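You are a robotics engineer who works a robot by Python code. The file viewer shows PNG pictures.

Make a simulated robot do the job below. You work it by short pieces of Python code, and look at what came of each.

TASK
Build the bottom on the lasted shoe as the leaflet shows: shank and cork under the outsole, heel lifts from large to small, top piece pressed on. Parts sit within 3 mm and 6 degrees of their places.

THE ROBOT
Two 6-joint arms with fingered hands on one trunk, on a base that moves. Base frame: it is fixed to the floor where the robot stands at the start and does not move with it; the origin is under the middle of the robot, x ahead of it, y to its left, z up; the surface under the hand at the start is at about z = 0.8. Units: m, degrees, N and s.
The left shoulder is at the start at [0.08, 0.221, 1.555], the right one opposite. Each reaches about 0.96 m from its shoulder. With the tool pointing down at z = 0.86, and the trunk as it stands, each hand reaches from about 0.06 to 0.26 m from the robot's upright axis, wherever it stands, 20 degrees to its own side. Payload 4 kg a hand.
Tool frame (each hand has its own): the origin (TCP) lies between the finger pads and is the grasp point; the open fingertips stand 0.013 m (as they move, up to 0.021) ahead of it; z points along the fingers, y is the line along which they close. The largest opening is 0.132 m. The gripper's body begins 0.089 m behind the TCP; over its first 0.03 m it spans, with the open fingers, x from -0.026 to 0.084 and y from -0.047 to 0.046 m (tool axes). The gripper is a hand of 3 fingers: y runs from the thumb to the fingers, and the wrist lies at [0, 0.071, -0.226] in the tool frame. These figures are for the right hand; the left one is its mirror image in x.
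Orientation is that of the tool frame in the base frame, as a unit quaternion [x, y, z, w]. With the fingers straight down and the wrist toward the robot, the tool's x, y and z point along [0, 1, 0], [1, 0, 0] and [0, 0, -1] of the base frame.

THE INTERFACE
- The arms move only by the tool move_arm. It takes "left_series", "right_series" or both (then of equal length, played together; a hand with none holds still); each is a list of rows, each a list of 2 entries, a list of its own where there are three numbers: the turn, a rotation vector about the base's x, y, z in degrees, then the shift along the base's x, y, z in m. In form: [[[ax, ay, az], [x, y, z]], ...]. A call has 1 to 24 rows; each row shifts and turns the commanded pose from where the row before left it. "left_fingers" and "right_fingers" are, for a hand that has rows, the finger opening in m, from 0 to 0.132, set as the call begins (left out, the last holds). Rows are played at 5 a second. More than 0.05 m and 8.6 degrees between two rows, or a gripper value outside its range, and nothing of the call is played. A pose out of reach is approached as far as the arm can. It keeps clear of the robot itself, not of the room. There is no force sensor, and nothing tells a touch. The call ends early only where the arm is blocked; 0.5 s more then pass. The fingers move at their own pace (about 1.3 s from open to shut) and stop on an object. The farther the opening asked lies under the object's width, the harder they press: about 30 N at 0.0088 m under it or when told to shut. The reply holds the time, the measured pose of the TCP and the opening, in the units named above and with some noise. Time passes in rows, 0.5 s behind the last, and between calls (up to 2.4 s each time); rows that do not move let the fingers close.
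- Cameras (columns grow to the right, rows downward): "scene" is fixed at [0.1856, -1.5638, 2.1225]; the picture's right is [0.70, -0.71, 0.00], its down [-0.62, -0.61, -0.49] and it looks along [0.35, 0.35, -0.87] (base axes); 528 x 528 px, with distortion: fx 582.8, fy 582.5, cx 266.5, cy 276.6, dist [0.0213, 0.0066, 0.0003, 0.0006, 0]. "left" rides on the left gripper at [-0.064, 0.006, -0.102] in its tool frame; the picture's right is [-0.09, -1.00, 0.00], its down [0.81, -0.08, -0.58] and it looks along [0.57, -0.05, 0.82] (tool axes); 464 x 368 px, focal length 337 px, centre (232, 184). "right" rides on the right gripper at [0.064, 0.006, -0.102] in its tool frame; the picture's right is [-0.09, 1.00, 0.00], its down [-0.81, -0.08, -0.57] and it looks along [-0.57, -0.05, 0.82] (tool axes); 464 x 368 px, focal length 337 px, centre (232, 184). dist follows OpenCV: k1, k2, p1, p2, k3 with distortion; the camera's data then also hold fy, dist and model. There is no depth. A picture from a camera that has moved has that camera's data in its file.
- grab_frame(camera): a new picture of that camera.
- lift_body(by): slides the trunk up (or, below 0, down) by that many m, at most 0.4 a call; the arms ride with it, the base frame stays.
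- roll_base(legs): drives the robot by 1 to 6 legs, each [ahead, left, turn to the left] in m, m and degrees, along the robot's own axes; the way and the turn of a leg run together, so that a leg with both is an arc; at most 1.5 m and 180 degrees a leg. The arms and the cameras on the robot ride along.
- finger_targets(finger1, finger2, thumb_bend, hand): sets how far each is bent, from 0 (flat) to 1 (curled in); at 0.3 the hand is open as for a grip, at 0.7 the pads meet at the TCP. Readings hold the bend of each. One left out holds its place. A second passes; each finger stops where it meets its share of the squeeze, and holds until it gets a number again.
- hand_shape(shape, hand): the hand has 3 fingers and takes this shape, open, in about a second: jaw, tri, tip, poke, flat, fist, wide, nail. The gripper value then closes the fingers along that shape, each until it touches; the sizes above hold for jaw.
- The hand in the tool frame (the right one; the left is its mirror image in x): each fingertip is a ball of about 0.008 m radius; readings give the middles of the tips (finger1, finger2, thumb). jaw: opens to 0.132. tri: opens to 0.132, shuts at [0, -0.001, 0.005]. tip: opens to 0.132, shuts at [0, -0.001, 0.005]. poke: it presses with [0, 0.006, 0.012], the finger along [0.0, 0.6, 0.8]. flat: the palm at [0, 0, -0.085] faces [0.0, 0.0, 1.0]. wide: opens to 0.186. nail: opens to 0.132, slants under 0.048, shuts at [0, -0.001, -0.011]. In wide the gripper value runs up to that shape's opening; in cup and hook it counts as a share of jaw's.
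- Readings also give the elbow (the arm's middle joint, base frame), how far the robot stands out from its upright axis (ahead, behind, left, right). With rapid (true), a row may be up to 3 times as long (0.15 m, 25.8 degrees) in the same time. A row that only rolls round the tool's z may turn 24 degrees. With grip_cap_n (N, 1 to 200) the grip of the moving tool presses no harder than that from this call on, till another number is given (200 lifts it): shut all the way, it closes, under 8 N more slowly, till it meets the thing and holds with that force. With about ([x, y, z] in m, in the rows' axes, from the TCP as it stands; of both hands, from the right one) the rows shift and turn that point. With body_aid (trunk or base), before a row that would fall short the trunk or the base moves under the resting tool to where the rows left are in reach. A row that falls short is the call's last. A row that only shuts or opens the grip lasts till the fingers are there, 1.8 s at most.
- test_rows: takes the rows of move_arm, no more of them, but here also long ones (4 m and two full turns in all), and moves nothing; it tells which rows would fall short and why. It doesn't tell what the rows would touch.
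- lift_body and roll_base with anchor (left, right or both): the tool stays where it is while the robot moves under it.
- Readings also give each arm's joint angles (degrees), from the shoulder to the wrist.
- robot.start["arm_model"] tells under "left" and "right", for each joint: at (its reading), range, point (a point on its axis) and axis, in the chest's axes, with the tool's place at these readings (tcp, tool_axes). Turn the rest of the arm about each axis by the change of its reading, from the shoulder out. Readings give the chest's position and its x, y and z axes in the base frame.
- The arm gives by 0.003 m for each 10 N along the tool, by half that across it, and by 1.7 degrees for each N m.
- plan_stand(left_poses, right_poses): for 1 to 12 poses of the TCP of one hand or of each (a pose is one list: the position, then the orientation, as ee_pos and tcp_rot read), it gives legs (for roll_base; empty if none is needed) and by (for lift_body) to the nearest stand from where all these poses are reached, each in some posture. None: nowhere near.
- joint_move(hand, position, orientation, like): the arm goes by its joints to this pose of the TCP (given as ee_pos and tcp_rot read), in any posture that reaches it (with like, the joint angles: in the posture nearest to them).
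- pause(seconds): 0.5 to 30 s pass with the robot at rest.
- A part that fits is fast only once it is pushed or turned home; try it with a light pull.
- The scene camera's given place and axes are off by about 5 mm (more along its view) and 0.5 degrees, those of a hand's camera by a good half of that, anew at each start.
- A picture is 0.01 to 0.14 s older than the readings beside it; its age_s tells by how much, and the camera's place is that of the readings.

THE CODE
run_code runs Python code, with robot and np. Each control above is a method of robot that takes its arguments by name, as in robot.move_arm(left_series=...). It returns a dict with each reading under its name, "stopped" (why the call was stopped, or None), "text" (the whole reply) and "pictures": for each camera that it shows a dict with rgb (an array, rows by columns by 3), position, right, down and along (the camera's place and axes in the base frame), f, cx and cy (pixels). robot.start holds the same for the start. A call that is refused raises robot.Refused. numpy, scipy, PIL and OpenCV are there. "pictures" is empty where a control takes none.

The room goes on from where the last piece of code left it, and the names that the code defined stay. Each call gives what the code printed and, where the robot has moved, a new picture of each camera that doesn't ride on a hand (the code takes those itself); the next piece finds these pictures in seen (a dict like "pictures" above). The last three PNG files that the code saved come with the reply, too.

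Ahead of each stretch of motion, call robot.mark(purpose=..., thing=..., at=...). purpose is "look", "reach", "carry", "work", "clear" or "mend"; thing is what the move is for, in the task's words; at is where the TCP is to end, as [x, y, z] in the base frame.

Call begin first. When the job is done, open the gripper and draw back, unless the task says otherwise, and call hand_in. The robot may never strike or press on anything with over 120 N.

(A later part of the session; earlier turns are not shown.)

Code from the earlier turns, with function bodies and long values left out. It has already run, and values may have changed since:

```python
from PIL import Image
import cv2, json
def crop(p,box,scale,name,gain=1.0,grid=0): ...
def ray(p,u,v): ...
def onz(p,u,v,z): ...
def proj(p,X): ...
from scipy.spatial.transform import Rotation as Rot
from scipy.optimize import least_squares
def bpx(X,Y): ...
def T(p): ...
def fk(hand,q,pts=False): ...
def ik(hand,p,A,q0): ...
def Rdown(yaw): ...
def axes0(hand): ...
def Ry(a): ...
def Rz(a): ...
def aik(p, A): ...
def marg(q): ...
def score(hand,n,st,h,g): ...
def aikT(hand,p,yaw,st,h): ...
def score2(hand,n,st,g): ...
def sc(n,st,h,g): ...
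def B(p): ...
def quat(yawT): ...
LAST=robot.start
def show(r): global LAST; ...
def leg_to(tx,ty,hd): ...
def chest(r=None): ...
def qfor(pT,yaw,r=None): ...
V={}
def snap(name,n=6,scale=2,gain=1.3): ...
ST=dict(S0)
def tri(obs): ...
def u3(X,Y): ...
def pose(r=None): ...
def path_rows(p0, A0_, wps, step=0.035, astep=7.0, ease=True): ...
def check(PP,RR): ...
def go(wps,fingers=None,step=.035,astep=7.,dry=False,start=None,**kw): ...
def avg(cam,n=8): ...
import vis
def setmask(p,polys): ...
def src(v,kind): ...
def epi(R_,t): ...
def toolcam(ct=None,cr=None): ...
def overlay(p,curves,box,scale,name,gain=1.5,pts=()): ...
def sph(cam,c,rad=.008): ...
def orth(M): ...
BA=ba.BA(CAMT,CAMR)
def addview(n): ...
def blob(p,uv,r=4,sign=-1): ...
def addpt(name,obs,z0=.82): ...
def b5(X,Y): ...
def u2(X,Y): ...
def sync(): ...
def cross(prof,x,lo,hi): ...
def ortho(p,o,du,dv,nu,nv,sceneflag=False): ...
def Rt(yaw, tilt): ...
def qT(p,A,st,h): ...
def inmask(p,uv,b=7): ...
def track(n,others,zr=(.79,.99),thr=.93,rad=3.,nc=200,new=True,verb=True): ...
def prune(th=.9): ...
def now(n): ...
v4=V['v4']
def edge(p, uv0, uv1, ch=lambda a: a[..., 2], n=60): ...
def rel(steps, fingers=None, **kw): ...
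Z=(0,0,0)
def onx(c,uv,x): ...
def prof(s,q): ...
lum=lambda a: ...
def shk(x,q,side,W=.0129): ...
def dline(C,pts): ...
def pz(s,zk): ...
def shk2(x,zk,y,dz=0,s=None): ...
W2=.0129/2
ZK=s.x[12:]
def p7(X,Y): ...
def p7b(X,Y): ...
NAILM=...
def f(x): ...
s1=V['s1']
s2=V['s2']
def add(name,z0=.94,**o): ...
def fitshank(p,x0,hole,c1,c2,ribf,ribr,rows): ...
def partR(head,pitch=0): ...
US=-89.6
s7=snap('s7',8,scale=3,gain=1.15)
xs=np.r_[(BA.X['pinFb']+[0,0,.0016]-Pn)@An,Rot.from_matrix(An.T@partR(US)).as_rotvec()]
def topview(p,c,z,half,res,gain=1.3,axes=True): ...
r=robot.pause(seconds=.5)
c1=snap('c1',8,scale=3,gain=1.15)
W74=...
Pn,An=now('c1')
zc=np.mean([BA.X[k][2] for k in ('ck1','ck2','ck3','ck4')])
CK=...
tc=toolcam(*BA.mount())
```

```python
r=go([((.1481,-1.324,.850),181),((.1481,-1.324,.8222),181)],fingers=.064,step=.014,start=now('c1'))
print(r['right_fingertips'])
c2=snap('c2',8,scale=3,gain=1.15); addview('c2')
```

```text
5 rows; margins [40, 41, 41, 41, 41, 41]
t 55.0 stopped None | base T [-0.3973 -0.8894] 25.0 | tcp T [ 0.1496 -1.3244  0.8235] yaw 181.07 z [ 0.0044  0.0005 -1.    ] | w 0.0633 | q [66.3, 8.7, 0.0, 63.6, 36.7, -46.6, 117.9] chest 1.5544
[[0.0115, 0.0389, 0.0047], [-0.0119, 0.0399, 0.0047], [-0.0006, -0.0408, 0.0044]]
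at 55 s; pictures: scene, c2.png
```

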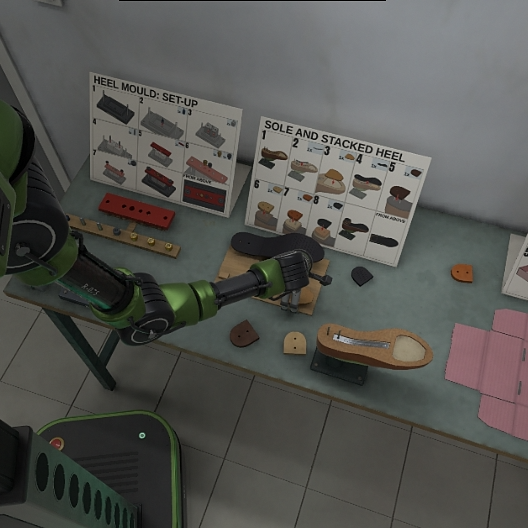

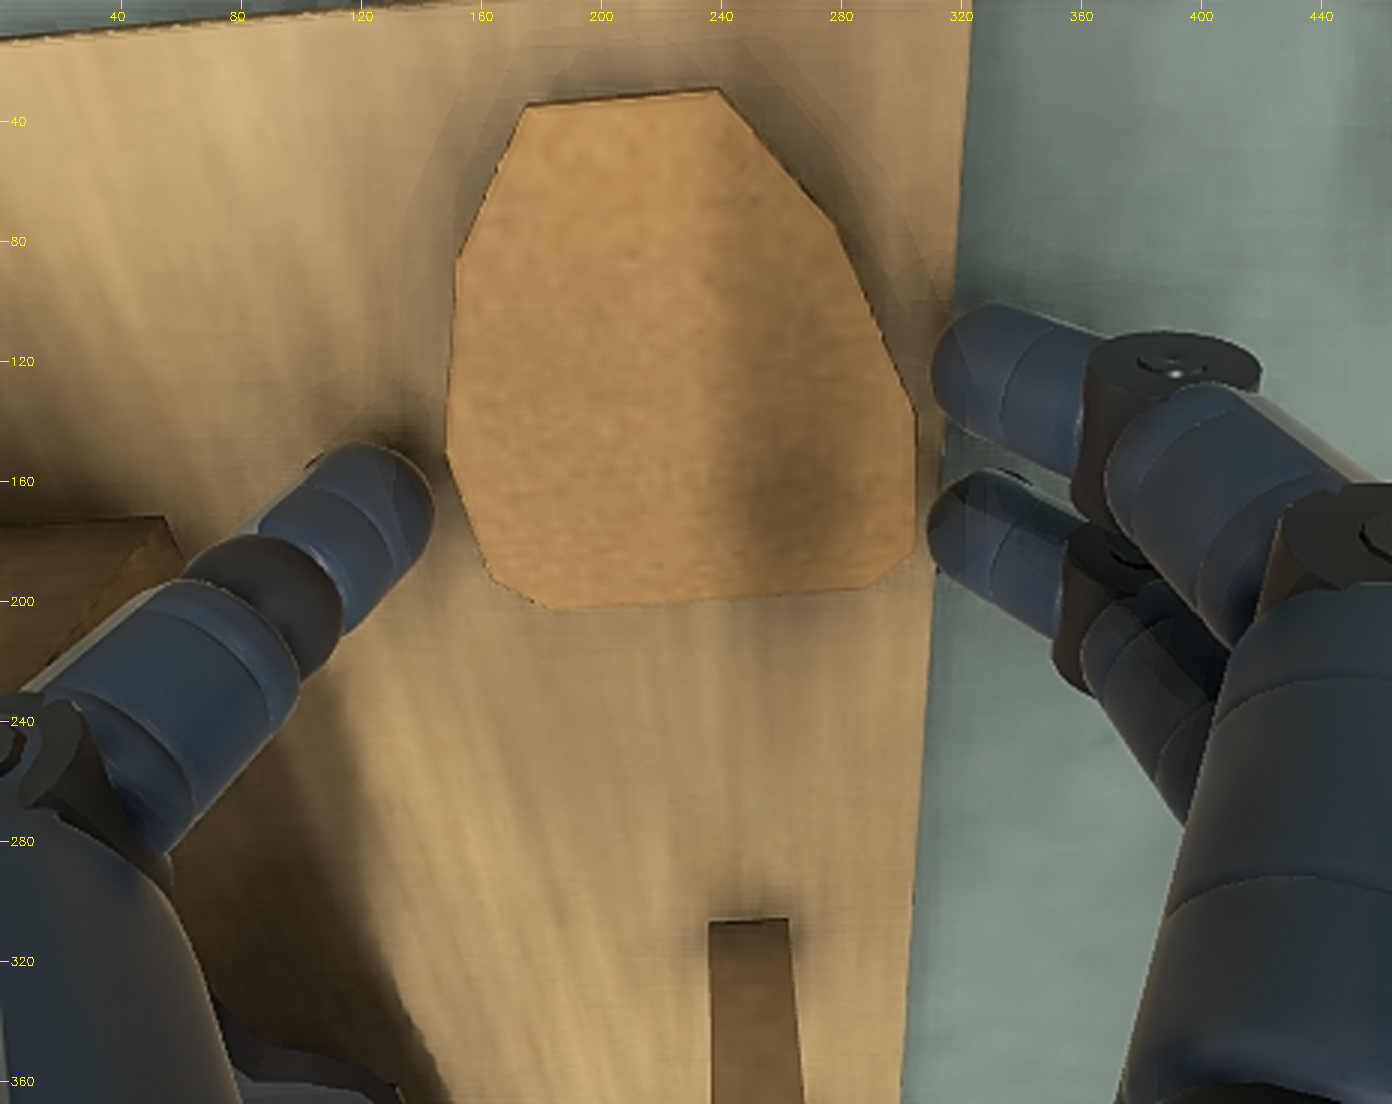

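```python
def polyfit_img(p,verts,ch=lambda a:a[...,0]-a[...,2],w=2.5,skip=()):
    verts=np.array(verts,float); n=len(verts); lines=[]
    for i in range(n):
        a,b=verts[i],verts[(i+1)%n]; d=(b-a)/np.linalg.norm(b-a); nn=np.array([d[1],-d[0]]); L=np.linalg.norm(b-a)
        if i in skip: P_=np.array([a,b])
        else: P_=np.array([edge(p,a+d*t-nn*w,a+d*t+nn*w,ch) for t in np.linspace(2.5,L-2.5,max(4,int(L/2)))])
        c=P_.mean(0); v=np.linalg.svd(P_-c)[2][1]
        e=(P_-c)@v; k=np.abs(e)<max(.35,2*np.median(np.abs(e))); c=P_[k].mean(0); v=np.linalg.svd(P_[k]-c)[2][1]
        lines.append((v,v@c))
    return np.array([np.linalg.solve(np.array([lines[i-1][0],lines[i][0]]),[lines[i-1][1],lines[i][1]]) for i in range(n)])
L_=lambda a:a[...,0]
q1_=polyfit_img(c1,[u3(*uv) for uv in ((587,107),(717,94),(801,183),(862,316),(867,430),(835,457),(600,480),(559,455),(528,357),(539,215))],L_)
q2_=polyfit_img(c2,[u3(*uv) for uv in ((527,106),(718,90),(834,222),(916,412),(914,552),(866,588),(550,610),(493,579),(446,453),(456,263))],L_)
for i,nm in enumerate(['ck1','ck2','ck5','ck6','ck4','ck7','ck3','ck8','ck9','ck10']): add(nm,.816,c1=(*q1_[i],.4),c2=(*q2_[i],.4))
W64=[[(0,225),(65,175),(112,143),(148,150),(148,190),(62,295),(85,368),(0,368)],[(464,150),(425,105),(325,95),(305,110),(304,190),(390,280),(366,368),(464,368)]]
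setmask(c2,W64); track('c2',['c1'],(.795,.83),thr=.92); BA.solve(verbose=False); prune(); BA.solve(verbose=['c1','c2']); sync()
Pn,An=now('c2'); CKN=['ck1','ck2','ck5','ck6','ck4','ck7','ck3','ck8','ck9','ck10']
for k in CKN: print(k,BA.X[k],(BA.X[k]-Pn)@An,BA.res[('c2',k)].round(1))
tx=np.array([BA.X[k] for k in BA.pi if ('c2',k) in BA.obs and k[0]=='t' and .13<BA.X[k][0]<.17 and -1.36<BA.X[k][1]<-1.312]); print(len(tx),np.median((tx-Pn)@An,0),np.std(tx[:,2]))
overlay(c2,[np.r_[q2_,q2_[:1]]],(120,15,340,215),5,'a.png',1.2)
```

```text
c2 old 10 new 70
mount mm [ 1.02 -0.08 -0.81] deg [ 0.35 -0.01  0.11] f,k [-0.     -0.0004] pts 521
  c1 105 med 0.1 [ 0.94 -0.42  0.31] [-0.18 -0.03  0.1 ]
  c2 84 med 0.07 [-0.13 -0.01 -0.1 ] [0.14 0.01 0.14]
ck1 [ 0.1626 -1.369   0.8138] [ 0.0452 -0.0125  0.0097] [-0. -0.]
ck2 [ 0.1428 -1.3693  0.8146] [0.0451 0.0074 0.0089] [0.1 0.1]
ck5 [ 0.1301 -1.3528  0.8089] [0.0283 0.0198 0.0145] [ 0. -0.]
ck6 [ 0.1219 -1.3336  0.82  ] [0.0089 0.0275 0.0034] [-0.1  0. ]
ck4 [ 0.1207 -1.3134  0.8183] [-0.0113  0.0283  0.0051] [-0.2  0.1]
ck7 [ 0.1266 -1.3068  0.8171] [-0.0178  0.0223  0.0063] [-0.3  0.1]
ck3 [ 0.1691 -1.3073  0.8188] [-0.0164 -0.0202  0.0048] [0.2 0.1]
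ck8 [ 0.1764 -1.3118  0.8171] [-0.0118 -0.0275  0.0065] [0.3 0.2]
ck9 [ 0.1774 -1.3329  0.8209] [ 0.0094 -0.028   0.0028] [0. 0.]
ck10 [ 0.1718 -1.3552  0.8184] [ 0.0315 -0.0219  0.0052] [-0.1 -0.2]
36 [ 0.0189 -0.0027  0.0051] 0.017346130493548793
at 55 s; pictures: a.png
```

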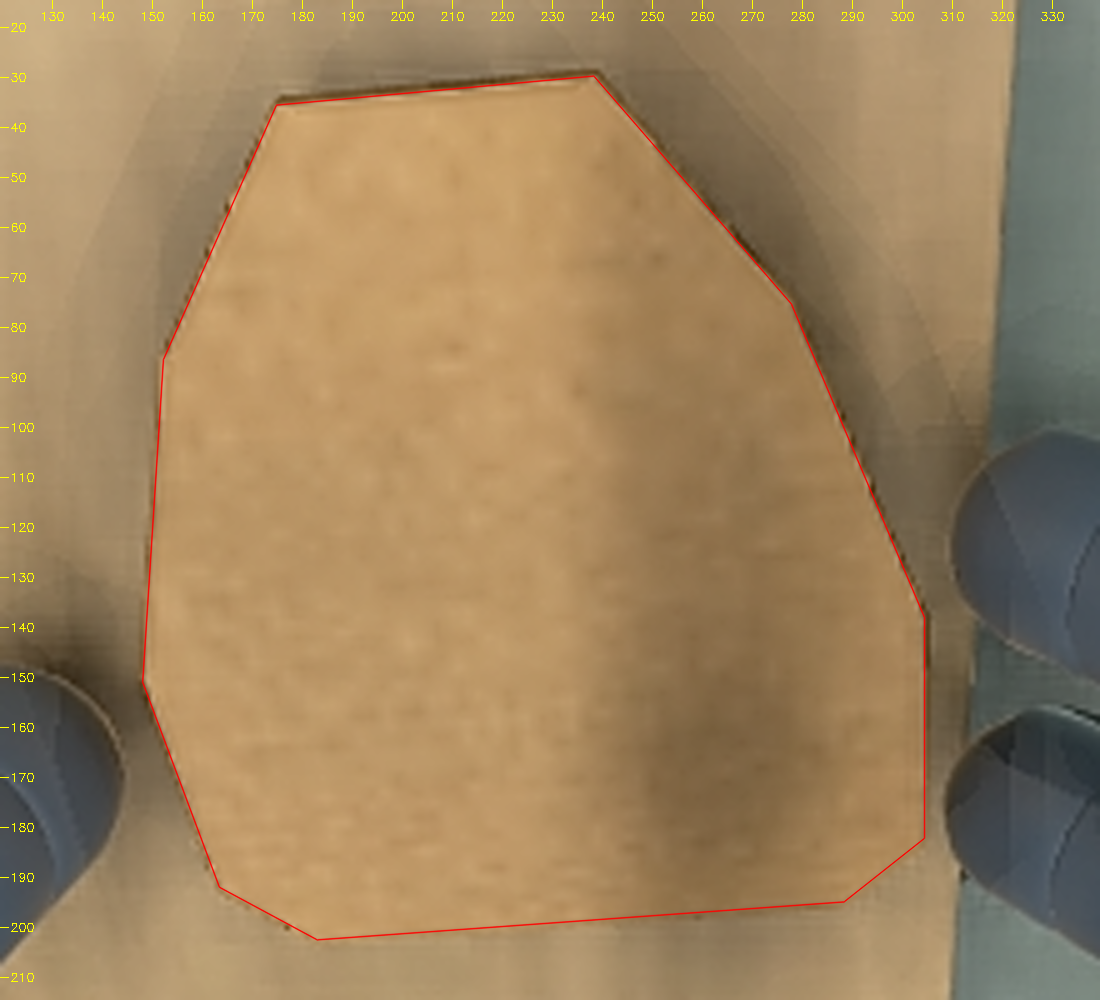

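```python
r=rel([(-.0005,-.0015,0),Z],fingers=0,grip_cap_n=5); print(r['right_fingertips'])
r=rel([Z]); print(r['right_fingertips'])
c3=snap('c3',6,scale=2,gain=1.15)
```

```text
t 56.0 stopped None | base T [-0.3973 -0.8894] 25.0 | tcp T [ 0.1484 -1.3264  0.8221] yaw 181.07 z [ 0.0028 -0.0006 -1.    ] | w 0.0402 | q [66.4, 8.7, 0.0, 63.4, 36.8, -46.5, 117.5] chest 1.5544
[[0.0117, 0.0273, 0.0068], [-0.0119, 0.029, 0.0049], [0.0, -0.0291, 0.0044]]
t 57.0 stopped None | base T [-0.3973 -0.8894] 25.0 | tcp T [ 0.1488 -1.3265  0.8223] yaw 181.07 z [ 0.0028 -0.0006 -1.    ] | w 0.0241 | q [66.4, 8.8, 0.0, 63.3, 36.8, -46.5, 117.6] chest 1.5544
[[0.0117, 0.0277, 0.0067], [-0.0116, 0.0144, 0.0055], [0.0, -0.0221, 0.0042]]
at 57 s; pictures: scene, c3.png
```

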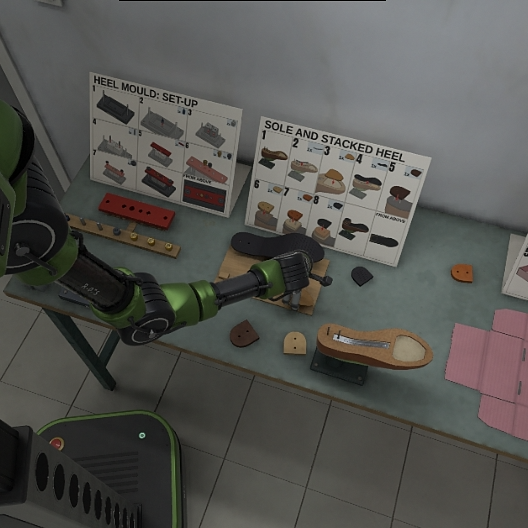

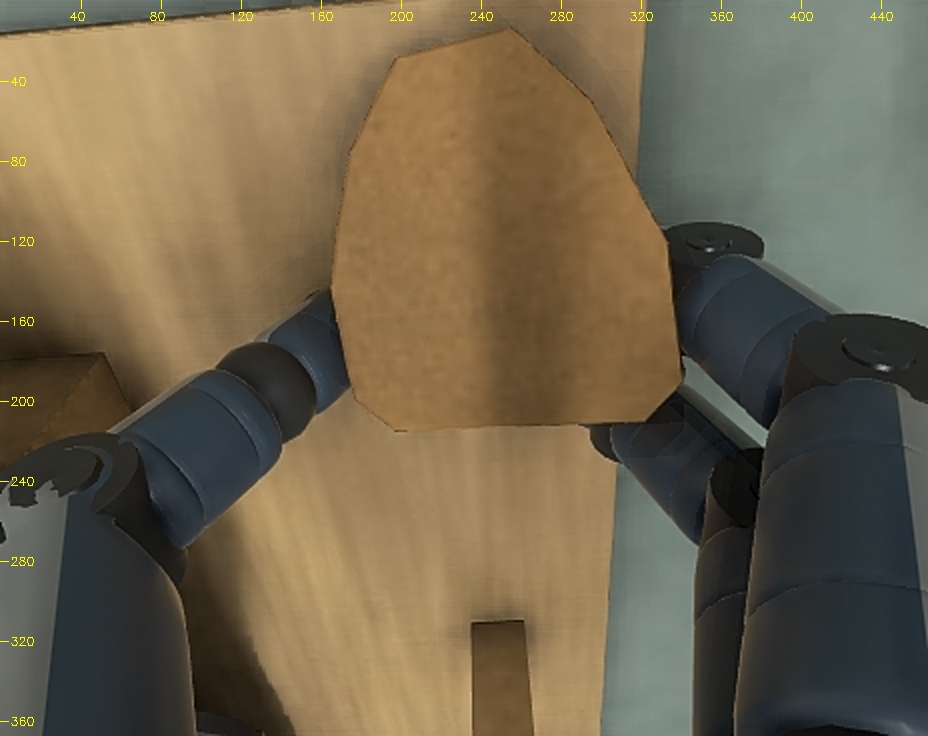

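```python
c3=snap('c3',8,scale=3,gain=1.3)
tc=toolcam(*BA.mount()); Pn,An=now('c2')
def onzt(uv,z): d=vis.rays(tc,uv); return tc['position']+d*(z-tc['position'][2])/d[2]
CKT=np.array([onzt(q,.0052) for q in q2_]); ckc=CKT.mean(0); CKL=CKT-ckc; print(CKT)
q3_=polyfit_img(c3,[u2(*uv) for uv in ((396,59),(510,29),(592,101),(668,243),(684,383),(645,421),(396,431),(355,398),(331,286),(350,152))],L_)
def fitpoly(q,M,x0):
    s=least_squares(lambda x:(vis.prj(tc,Rot.from_rotvec(x[3:]).apply(M)+x[:3])-q).ravel(),x0,loss='soft_l1',f_scale=.5,x_scale=np.r_[[.001]*3,[.02]*3]); print('res',np.median(abs(s.fun)).round(2),s.x[:3],Rot.from_rotvec(s.x[3:]).as_euler('ZYX',degrees=True)); return s.x
x3=fitpoly(q3_,CKL,np.r_[ckc+[0,.005,-.012],0,0,0]); print(Rot.from_rotvec(x3[3:]).apply(CKL)+x3[:3])
nrm_=Rot.from_rotvec(x3[3:]).apply([0,0,1]); print([float((np.array(c)-x3[:3])@nrm_) for c in LAST['right_fingertips']])
# finger joints: two faces 24 mm apart give depth
for n,a,b in (('v2',(1098,363),(1068,549)),('v4',(1042,360),(1018,548)),('v9',(1003,366),(985,552)),('v10',(1072,396),(1047,588)),('c2',(1172,364),(1140,552))):
    da,db=vis.rays(tc,u3(*a)),vis.rays(tc,u3(*b)); t=np.linalg.lstsq(np.c_[da,-db][[0,2]],[.024,0],rcond=None)[0]; print(n,tc['position']+da*t[0],tc['position']+db*t[1],V[n]['r']['right_fingertips'][:2])
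overlay(v4,[],(255,90,390,240),8,'a.png',3.0)
overlay(v4,[],(85,130,200,240),9,'b.png',3.0)
```

```text
[[ 0.046  -0.0117  0.0052]
 [ 0.0458  0.0073  0.0052]
 [ 0.0312  0.0188  0.0052]
 [ 0.008   0.0279  0.0052]
 [-0.0113  0.0284  0.0052]
 [-0.0169  0.0222  0.0052]
 [-0.0167 -0.0203  0.0052]
 [-0.0107 -0.0271  0.0052]
 [ 0.0081 -0.0288  0.0052]
 [ 0.0315 -0.0219  0.0052]]
res 1.45 [ 0.0187  0.0057 -0.0028] [ -1.3581 -32.9832 -17.1394]
[[ 0.0456 -0.0056  0.0187]
 [ 0.0489  0.0125  0.0139]
 [ 0.0388  0.0236  0.0032]
 [ 0.021   0.0328 -0.0117]
 [ 0.0049  0.0337 -0.0224]
 [-0.0009  0.0279 -0.0239]
 [-0.0085 -0.0126 -0.0132]
 [-0.0048 -0.0192 -0.0083]
 [ 0.0107 -0.0212  0.0023]
 [ 0.0316 -0.0151  0.0134]]
[0.01797867731863902, 0.024889330905749785, 0.006692016291965699]
v2 [ 0.017   0.0453 -0.0036] [-0.007   0.0449 -0.0036] [[0.0119, 0.0296, 0.0041], [-0.0119, 0.031, 0.0047]]
v4 [ 0.0183  0.0391 -0.0044] [-0.0057  0.0387 -0.0044] [[0.0122, 0.0251, 0.0061], [-0.0121, 0.025, 0.0063]]
v9 [ 0.0179  0.0352 -0.004 ] [-0.0061  0.035  -0.004 ] [[0.0126, 0.0199, 0.0053], [-0.0115, 0.0202, 0.0054]]
v10 [ 0.0175  0.0402 -0.0113] [-0.0065  0.0402 -0.0113] [[0.0122, 0.0192, -0.0111], [-0.0123, 0.0191, -0.0109]]
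c2 [ 0.017   0.0524 -0.0052] [-0.007   0.0528 -0.0052] [[0.0115, 0.0389, 0.0047], [-0.0119, 0.0399, 0.0047]]
at 57 s; pictures: c3.png, a.png, b.png
```

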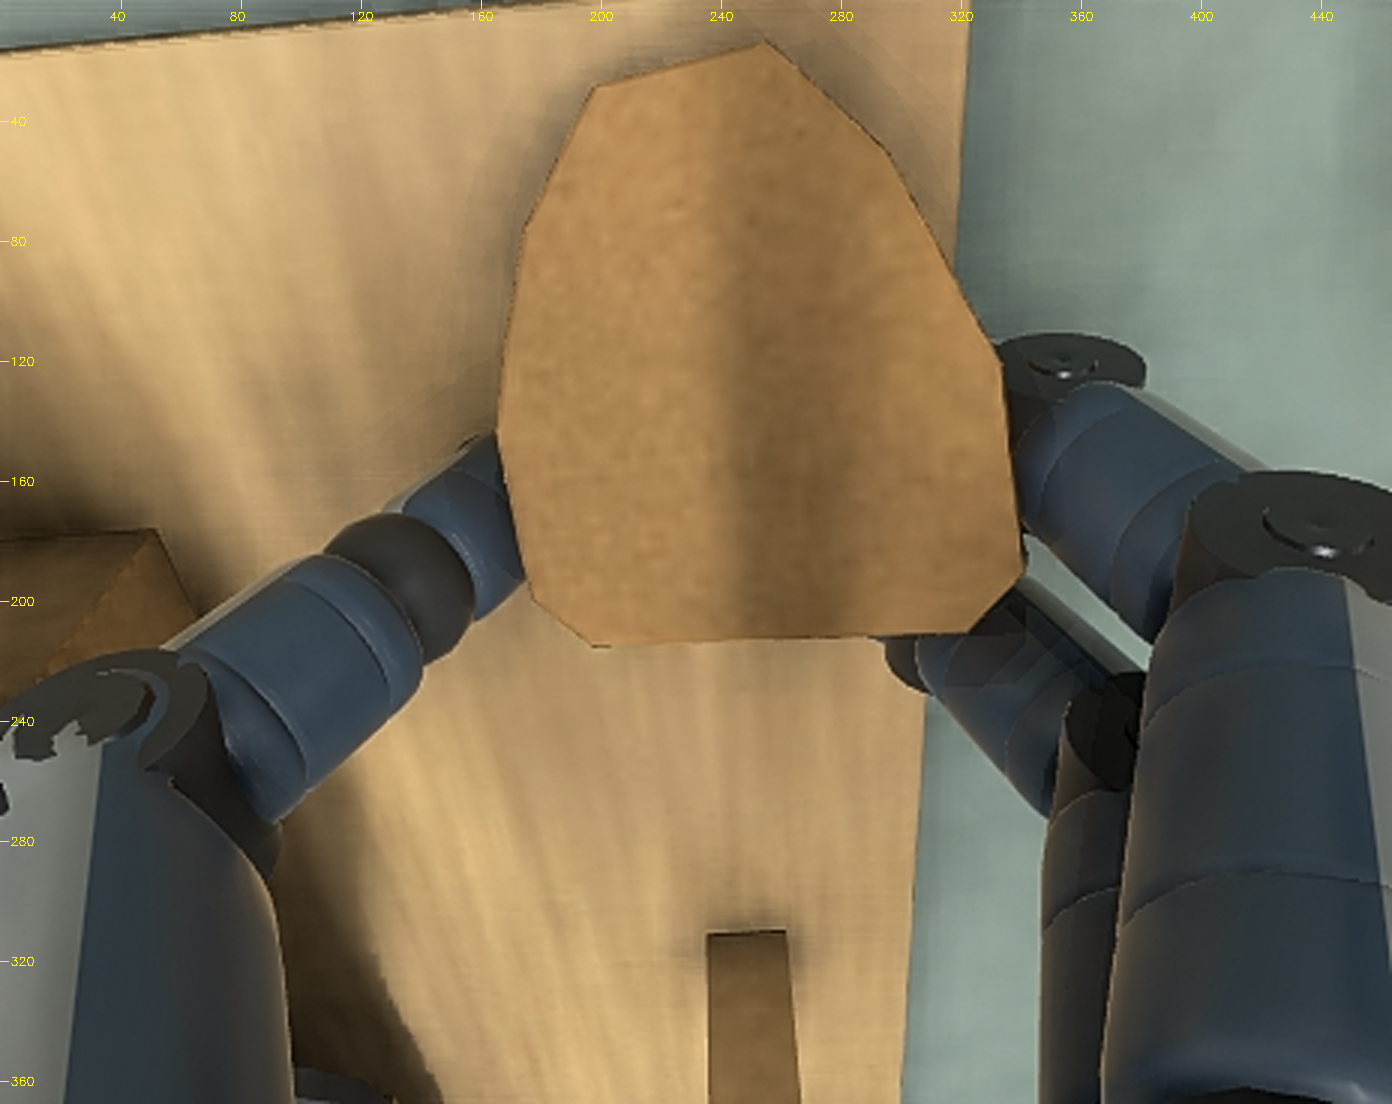

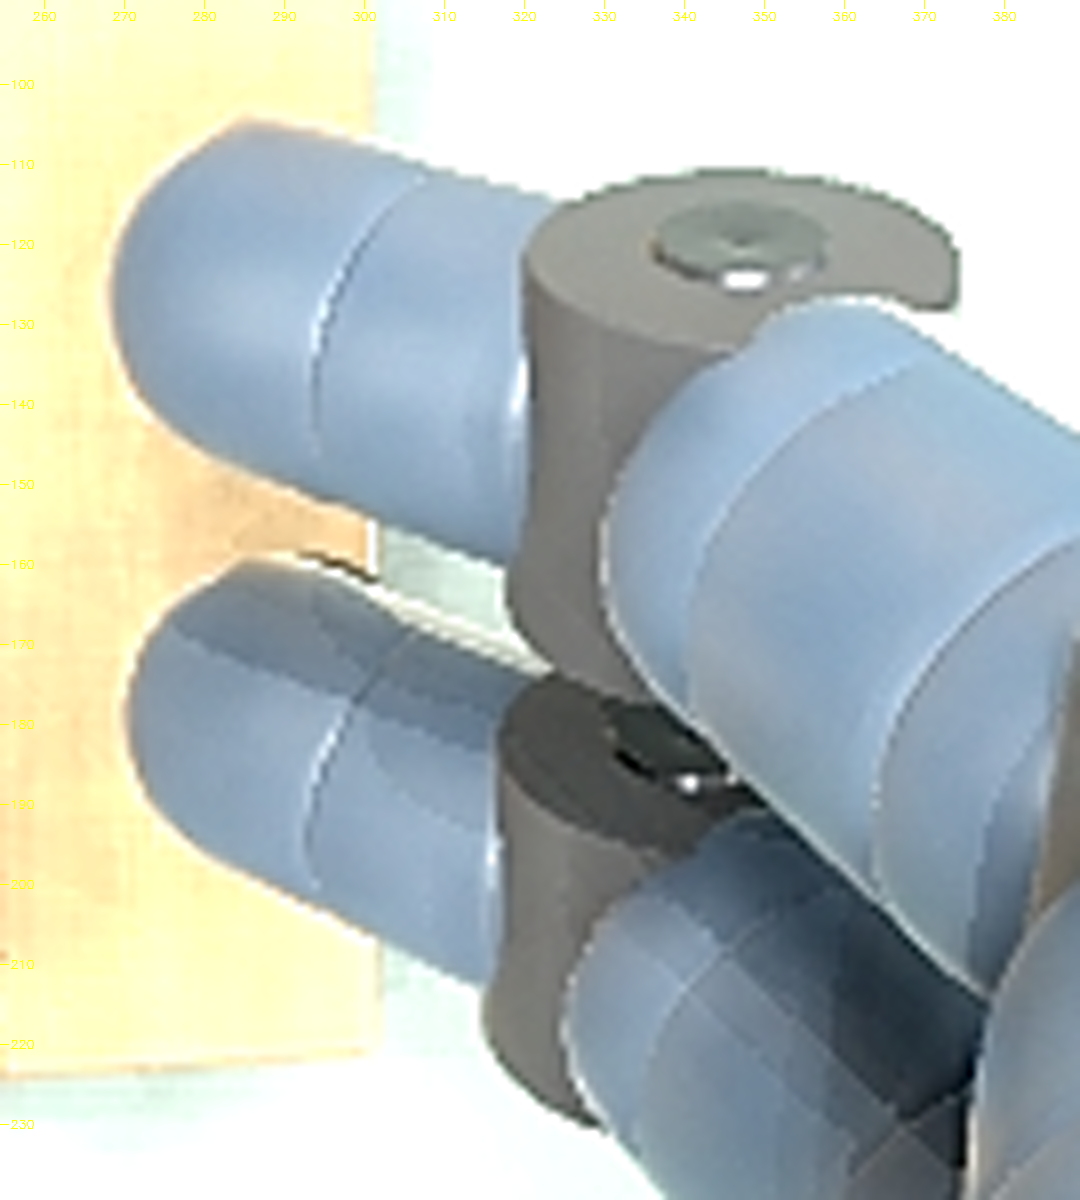

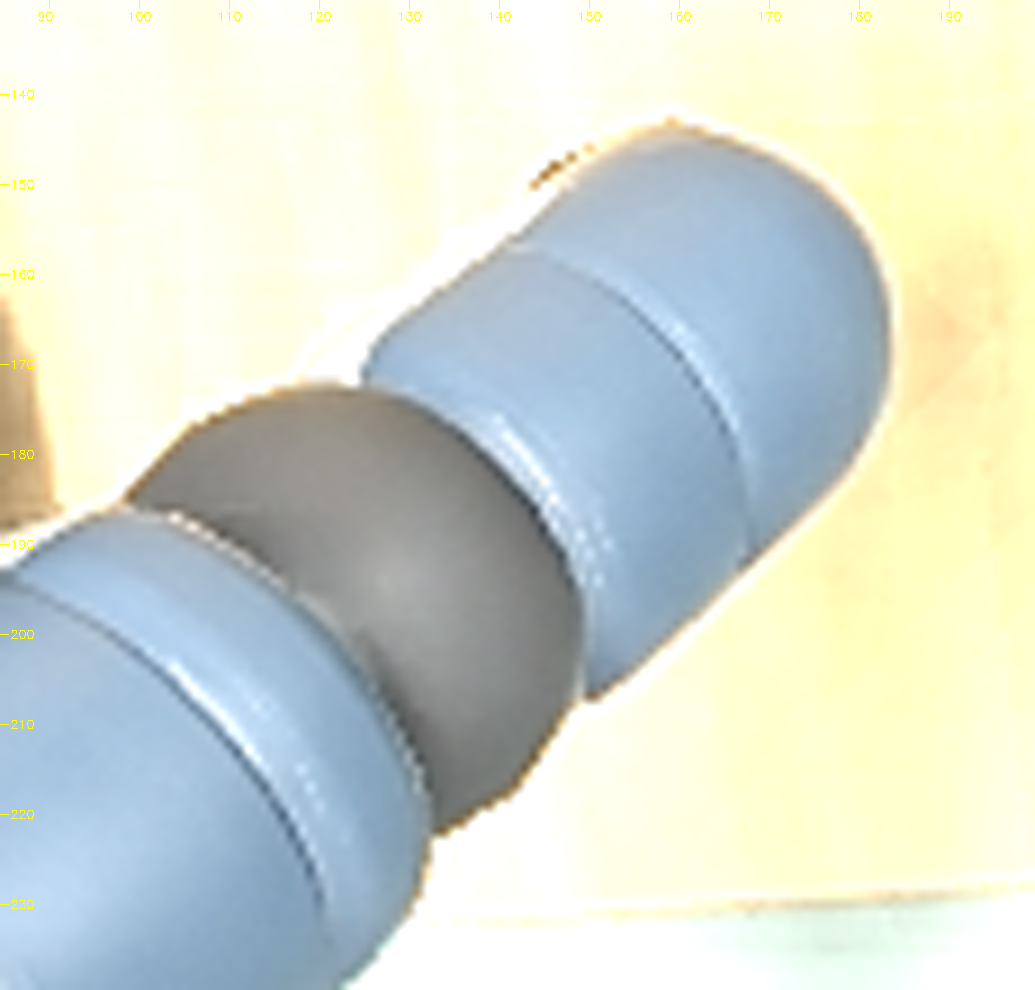

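```python
robot.mark(purpose='mend',thing='cork',at=B((.1485,-1.326,.822)).tolist())
r=rel([Z],fingers=.064); print(r['right_fingertips'])
r=robot.pause(seconds=.5); show(r); print(r['right_fingertips'])
c4=snap('c4',8,scale=3,gain=1.3)
```

```text
t 57.9 stopped None | base T [-0.3973 -0.8894] 25.0 | tcp T [ 0.1479 -1.3257  0.8225] yaw 181.07 z [ 0.0028 -0.0006 -1.    ] | w 0.0656 | q [66.4, 8.8, 0.0, 63.3, 36.8, -46.6, 117.6] chest 1.5544
[[0.012, 0.0407, 0.0047], [-0.0124, 0.0423, 0.0061], [0.0005, -0.0403, 0.0035]]
t 58.4 stopped None | base T [-0.3973 -0.8894] 25.0 | tcp T [ 0.1479 -1.3257  0.8225] yaw 181.07 z [ 0.0028 -0.0006 -1.    ] | w 0.0643 | q [66.4, 8.8, 0.0, 63.3, 36.8, -46.6, 117.6] chest 1.5544
[[0.0127, 0.0403, 0.0061], [-0.0122, 0.0408, 0.005], [0.0005, -0.0403, 0.0035]]
at 58 s; pictures: scene, c4.png
```

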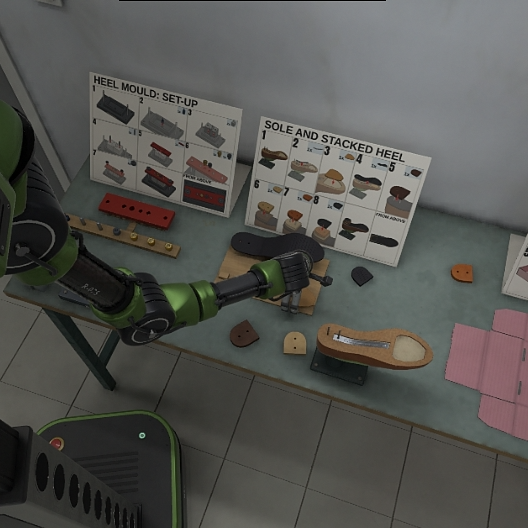

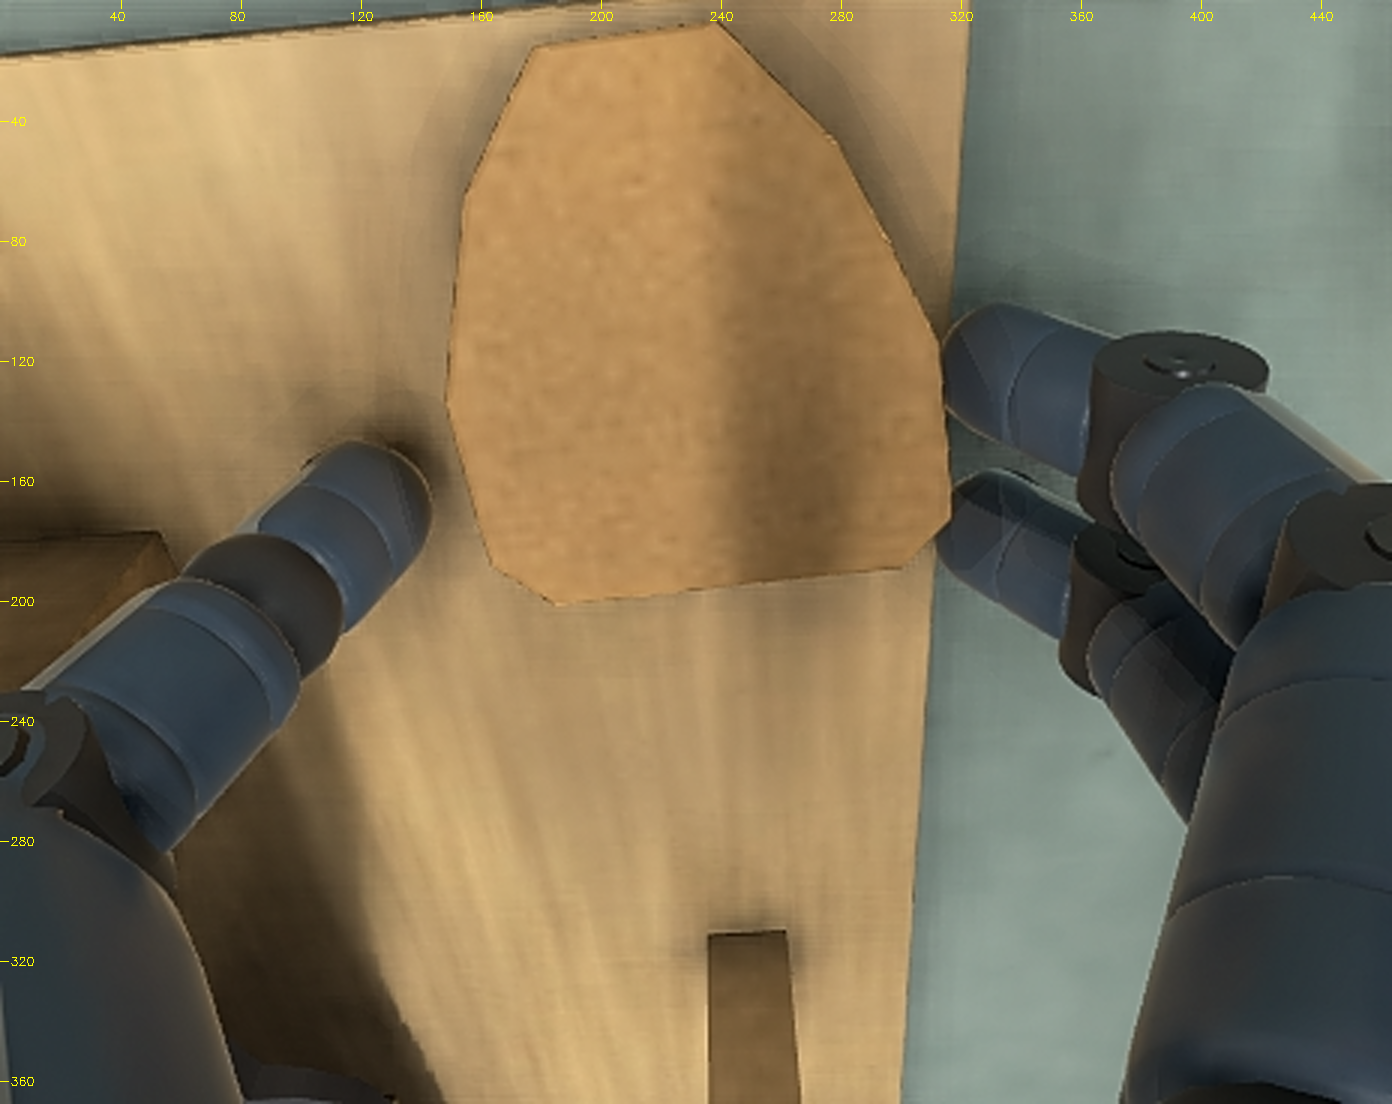

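```python
q4_=polyfit_img(c4,[u3(*uv) for uv in ((535,48),(717,24),(837,143),(940,343),(951,517),(902,567),(555,604),(493,564),(446,402),(465,197))],L_)
x4=fitpoly(q4_,CKL,np.r_[ckc+[.005,0,-.002],0,0,0]); print(Rot.from_rotvec(x4[3:]).apply(CKL)+x4[:3])
# bent model: free heights from three poses
def f(y):
    M=np.array([onzt(q,z) for q,z in zip(q2_,y[12:])]); M=M-ckc
    return np.r_[(vis.prj(tc,Rot.from_rotvec(y[3:6]).apply(M)+y[:3])-q3_).ravel(),(vis.prj(tc,Rot.from_rotvec(y[9:12]).apply(M)+y[6:9])-q4_).ravel(),(y[12:][[4,5,6,7]].mean()-.0055)/.0001,(y[12:][[0,2,3,4,5]]-y[12:][[1,9,8,7,6]])/.0005]
s=least_squares(f,np.r_[x3,x4,np.full(10,.0052)],loss='soft_l1',f_scale=.5,x_scale=np.r_[[.001]*3,[.02]*3,[.001]*3,[.02]*3,[.001]*10])
print(np.median(abs(s.fun)),s.x[12:]*1e3); M=np.array([onzt(q,z) for q,z in zip(q2_,s.x[12:])])-ckc
for o in (0,6): print(Rot.from_rotvec(s.x[o+3:o+6]).as_euler('ZYX',degrees=True)); print(Rot.from_rotvec(s.x[o+3:o+6]).apply(M)+s.x[o:o+3])
overlay(c4,[],(280,90,380,210),9,'a.png',2.5)
Sx=avg('scene',10); crop(Sx,(270,265,330,325),16,'c.png',2.2,10)
```

```text
res 0.68 [0.0185 0.0012 0.0051] [ -2.6114 -19.4228  -0.9193]
[[ 0.0504 -0.0114  0.0168]
 [ 0.0512  0.0076  0.0164]
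 [ 0.0381  0.0197  0.0114]
 [ 0.0166  0.0298  0.0035]
 [-0.0015  0.0311 -0.0029]
 [-0.0071  0.0252 -0.0047]
 [-0.0091 -0.0174 -0.0039]
 [-0.0038 -0.0244 -0.0018]
 [ 0.0139 -0.0269  0.0044]
 [ 0.0362 -0.021   0.0121]]
0.29702903328099595 [9.5754 9.6741 5.8798 3.3762 5.339  5.8016 5.7808 5.0784 3.2925 6.2625]
[ -2.3215 -28.2571 -17.6545]
[[ 0.0448 -0.0056  0.0191]
 [ 0.0481  0.0132  0.0138]
 [ 0.0396  0.0233  0.0009]
 [ 0.0229  0.0315 -0.014 ]
 [ 0.0043  0.0338 -0.0222]
 [-0.0023  0.0283 -0.023 ]
 [-0.0099 -0.0122 -0.0115]
 [-0.0051 -0.0189 -0.0072]
 [ 0.0129 -0.0213  0.0009]
 [ 0.0321 -0.0154  0.0122]]
[ -2.5389 -17.2407  -0.5381]
[[ 0.0493 -0.0119  0.0185]
 [ 0.05    0.0079  0.0184]
 [ 0.0384  0.0199  0.0105]
 [ 0.0185  0.0294  0.0015]
 [-0.0015  0.0313 -0.0027]
 [-0.0076  0.0254 -0.0039]
 [-0.0094 -0.0174 -0.0035]
 [-0.0033 -0.0243 -0.0022]
 [ 0.016  -0.0263  0.002 ]
 [ 0.0364 -0.0211  0.0113]]
at 58 s; pictures: a.png, c.png
```

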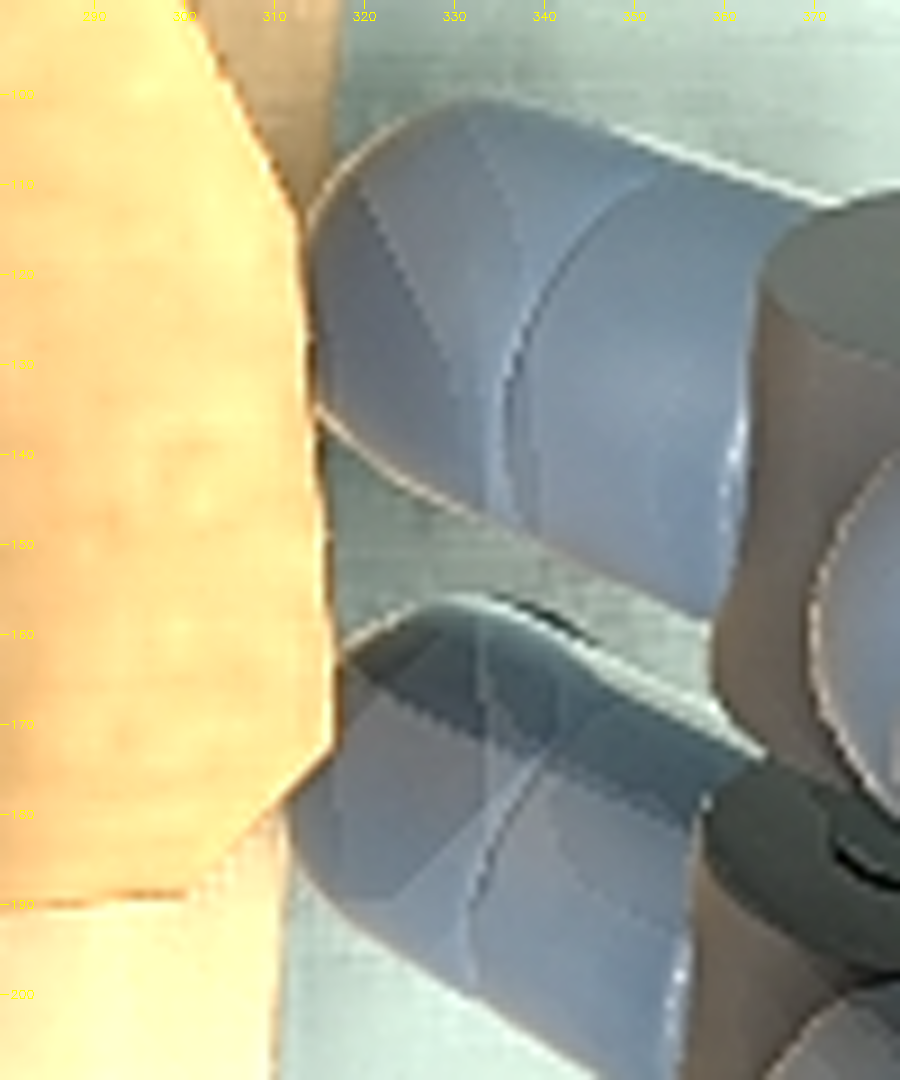

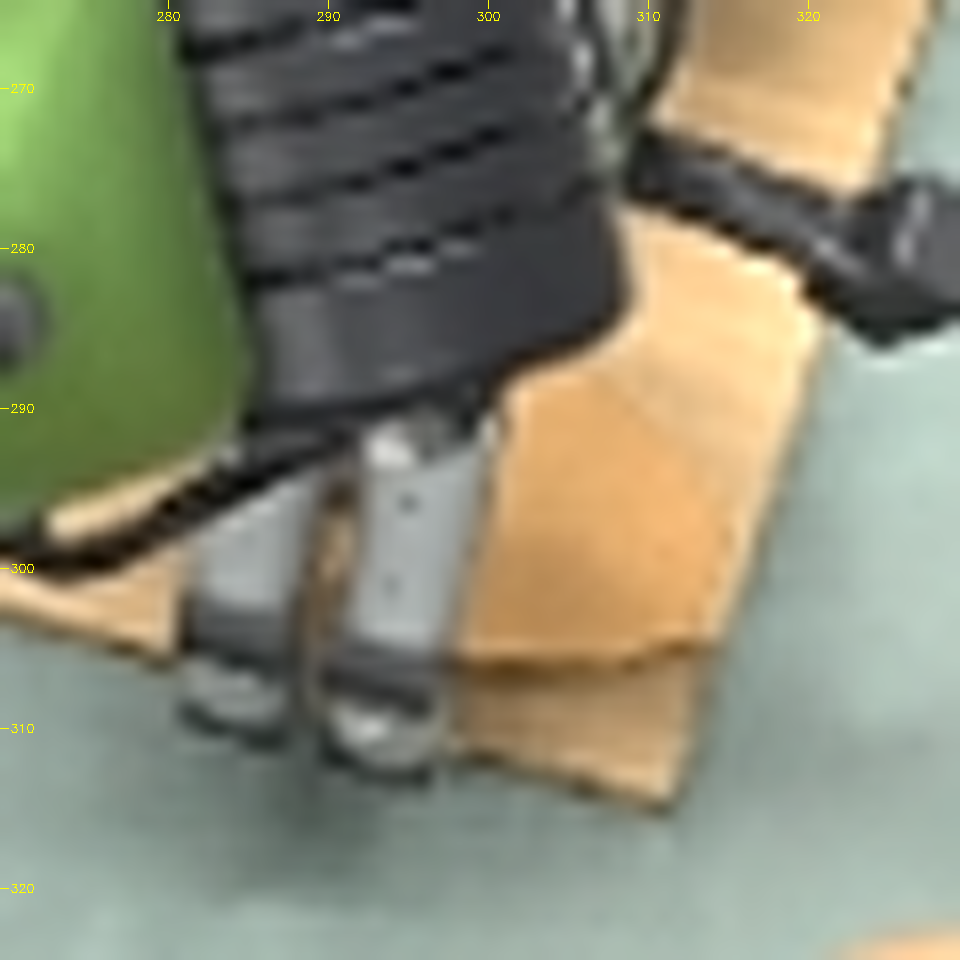

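```python
CKM=M.copy(); x4b=s.x[6:12].copy()
addview('c4'); setmask(c4,W64+[[(140,0),(290,0),(325,120),(325,205),(140,210)]]); track('c4',['c2','c1'],(.795,.83),thr=.92,new=False); BA.solve(verbose=['c4']); sync()
Pn,An=now('c4'); print(Pn)
A1=An@Rz(np.radians(-2))@Ry(np.radians(-14)); g0=Pn+An@np.array([.0120,.0019,.0026]); P1=g0-A1@np.array([-.0015,-.0012,.0095]); print(P1,A1)
r=go([(Pn+An@np.array([.002,.003,-.002]),An@Ry(np.radians(-3))),(P1,A1)],start=(Pn,An),step=.008,astep=6)
print(r['right_fingertips'])
c5=snap('c5',8,scale=3,gain=1.3)
tc=toolcam(*BA.mount())
Xw=Pn+(Rot.from_rotvec(x4b[3:]).apply(CKM)+x4b[:3])@An.T
q5_=polyfit_img(c5,vis.prj(tc,(Xw-P1)@A1),L_,w=4); q5_=polyfit_img(c5,q5_,L_)
x5=fitpoly(q5_,CKM,np.r_[ckc,0,0,0]); print(Rot.from_rotvec(x5[3:]).apply(CKM)+x5[:3])
overlay(c5,[np.r_[q5_,q5_[:1]]],(100,15,360,235),4,'a.png',1.5)
```

```text
c4 old 16 new 0
mount mm [ 1.05 -0.12 -0.85] deg [0.34 0.01 0.12] f,k [-0.0001 -0.0005] pts 521
  c4 16 med 0.21 [ 1.12  0.13 -0.1 ] [ 0.04 -0.05  0.04]
[ 0.1485 -1.3252  0.8218]
[ 0.1458 -1.3411  0.8281] [[ 0.0535 -0.9985 -0.0097]
 [-0.9693 -0.0543  0.2399]
 [-0.24   -0.0034 -0.9708]]
4 rows; margins [41, 39, 35, 29, 26]
t 59.8 stopped None | base T [-0.3973 -0.8894] 25.0 | tcp T [ 0.1459 -1.342   0.8296] yaw 183.12 z [-0.0132  0.239  -0.9709] | w 0.0643 | q [73.2, 19.0, 0.0, 48.9, 46.2, -58.8, 111.9] chest 1.5544
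[[0.0127, 0.0403, 0.0061], [-0.0122, 0.0408, 0.005], [0.0005, -0.0403, 0.0035]]
res 0.2 [ 0.0046 -0.0015  0.009 ] [-0.595  -3.8263  0.4867]
[[ 0.0378 -0.0138  0.0155]
 [ 0.0378  0.006   0.0158]
 [ 0.0242  0.0177  0.0112]
 [ 0.0024  0.0266  0.0073]
 [-0.018   0.0277  0.0079]
 [-0.024   0.0216  0.0079]
 [-0.0242 -0.0212  0.0075]
 [-0.0178 -0.0278  0.0072]
 [ 0.0021 -0.0291  0.0067]
 [ 0.0239 -0.0234  0.0112]]
at 60 s; pictures: scene, c5.png, a.png
```

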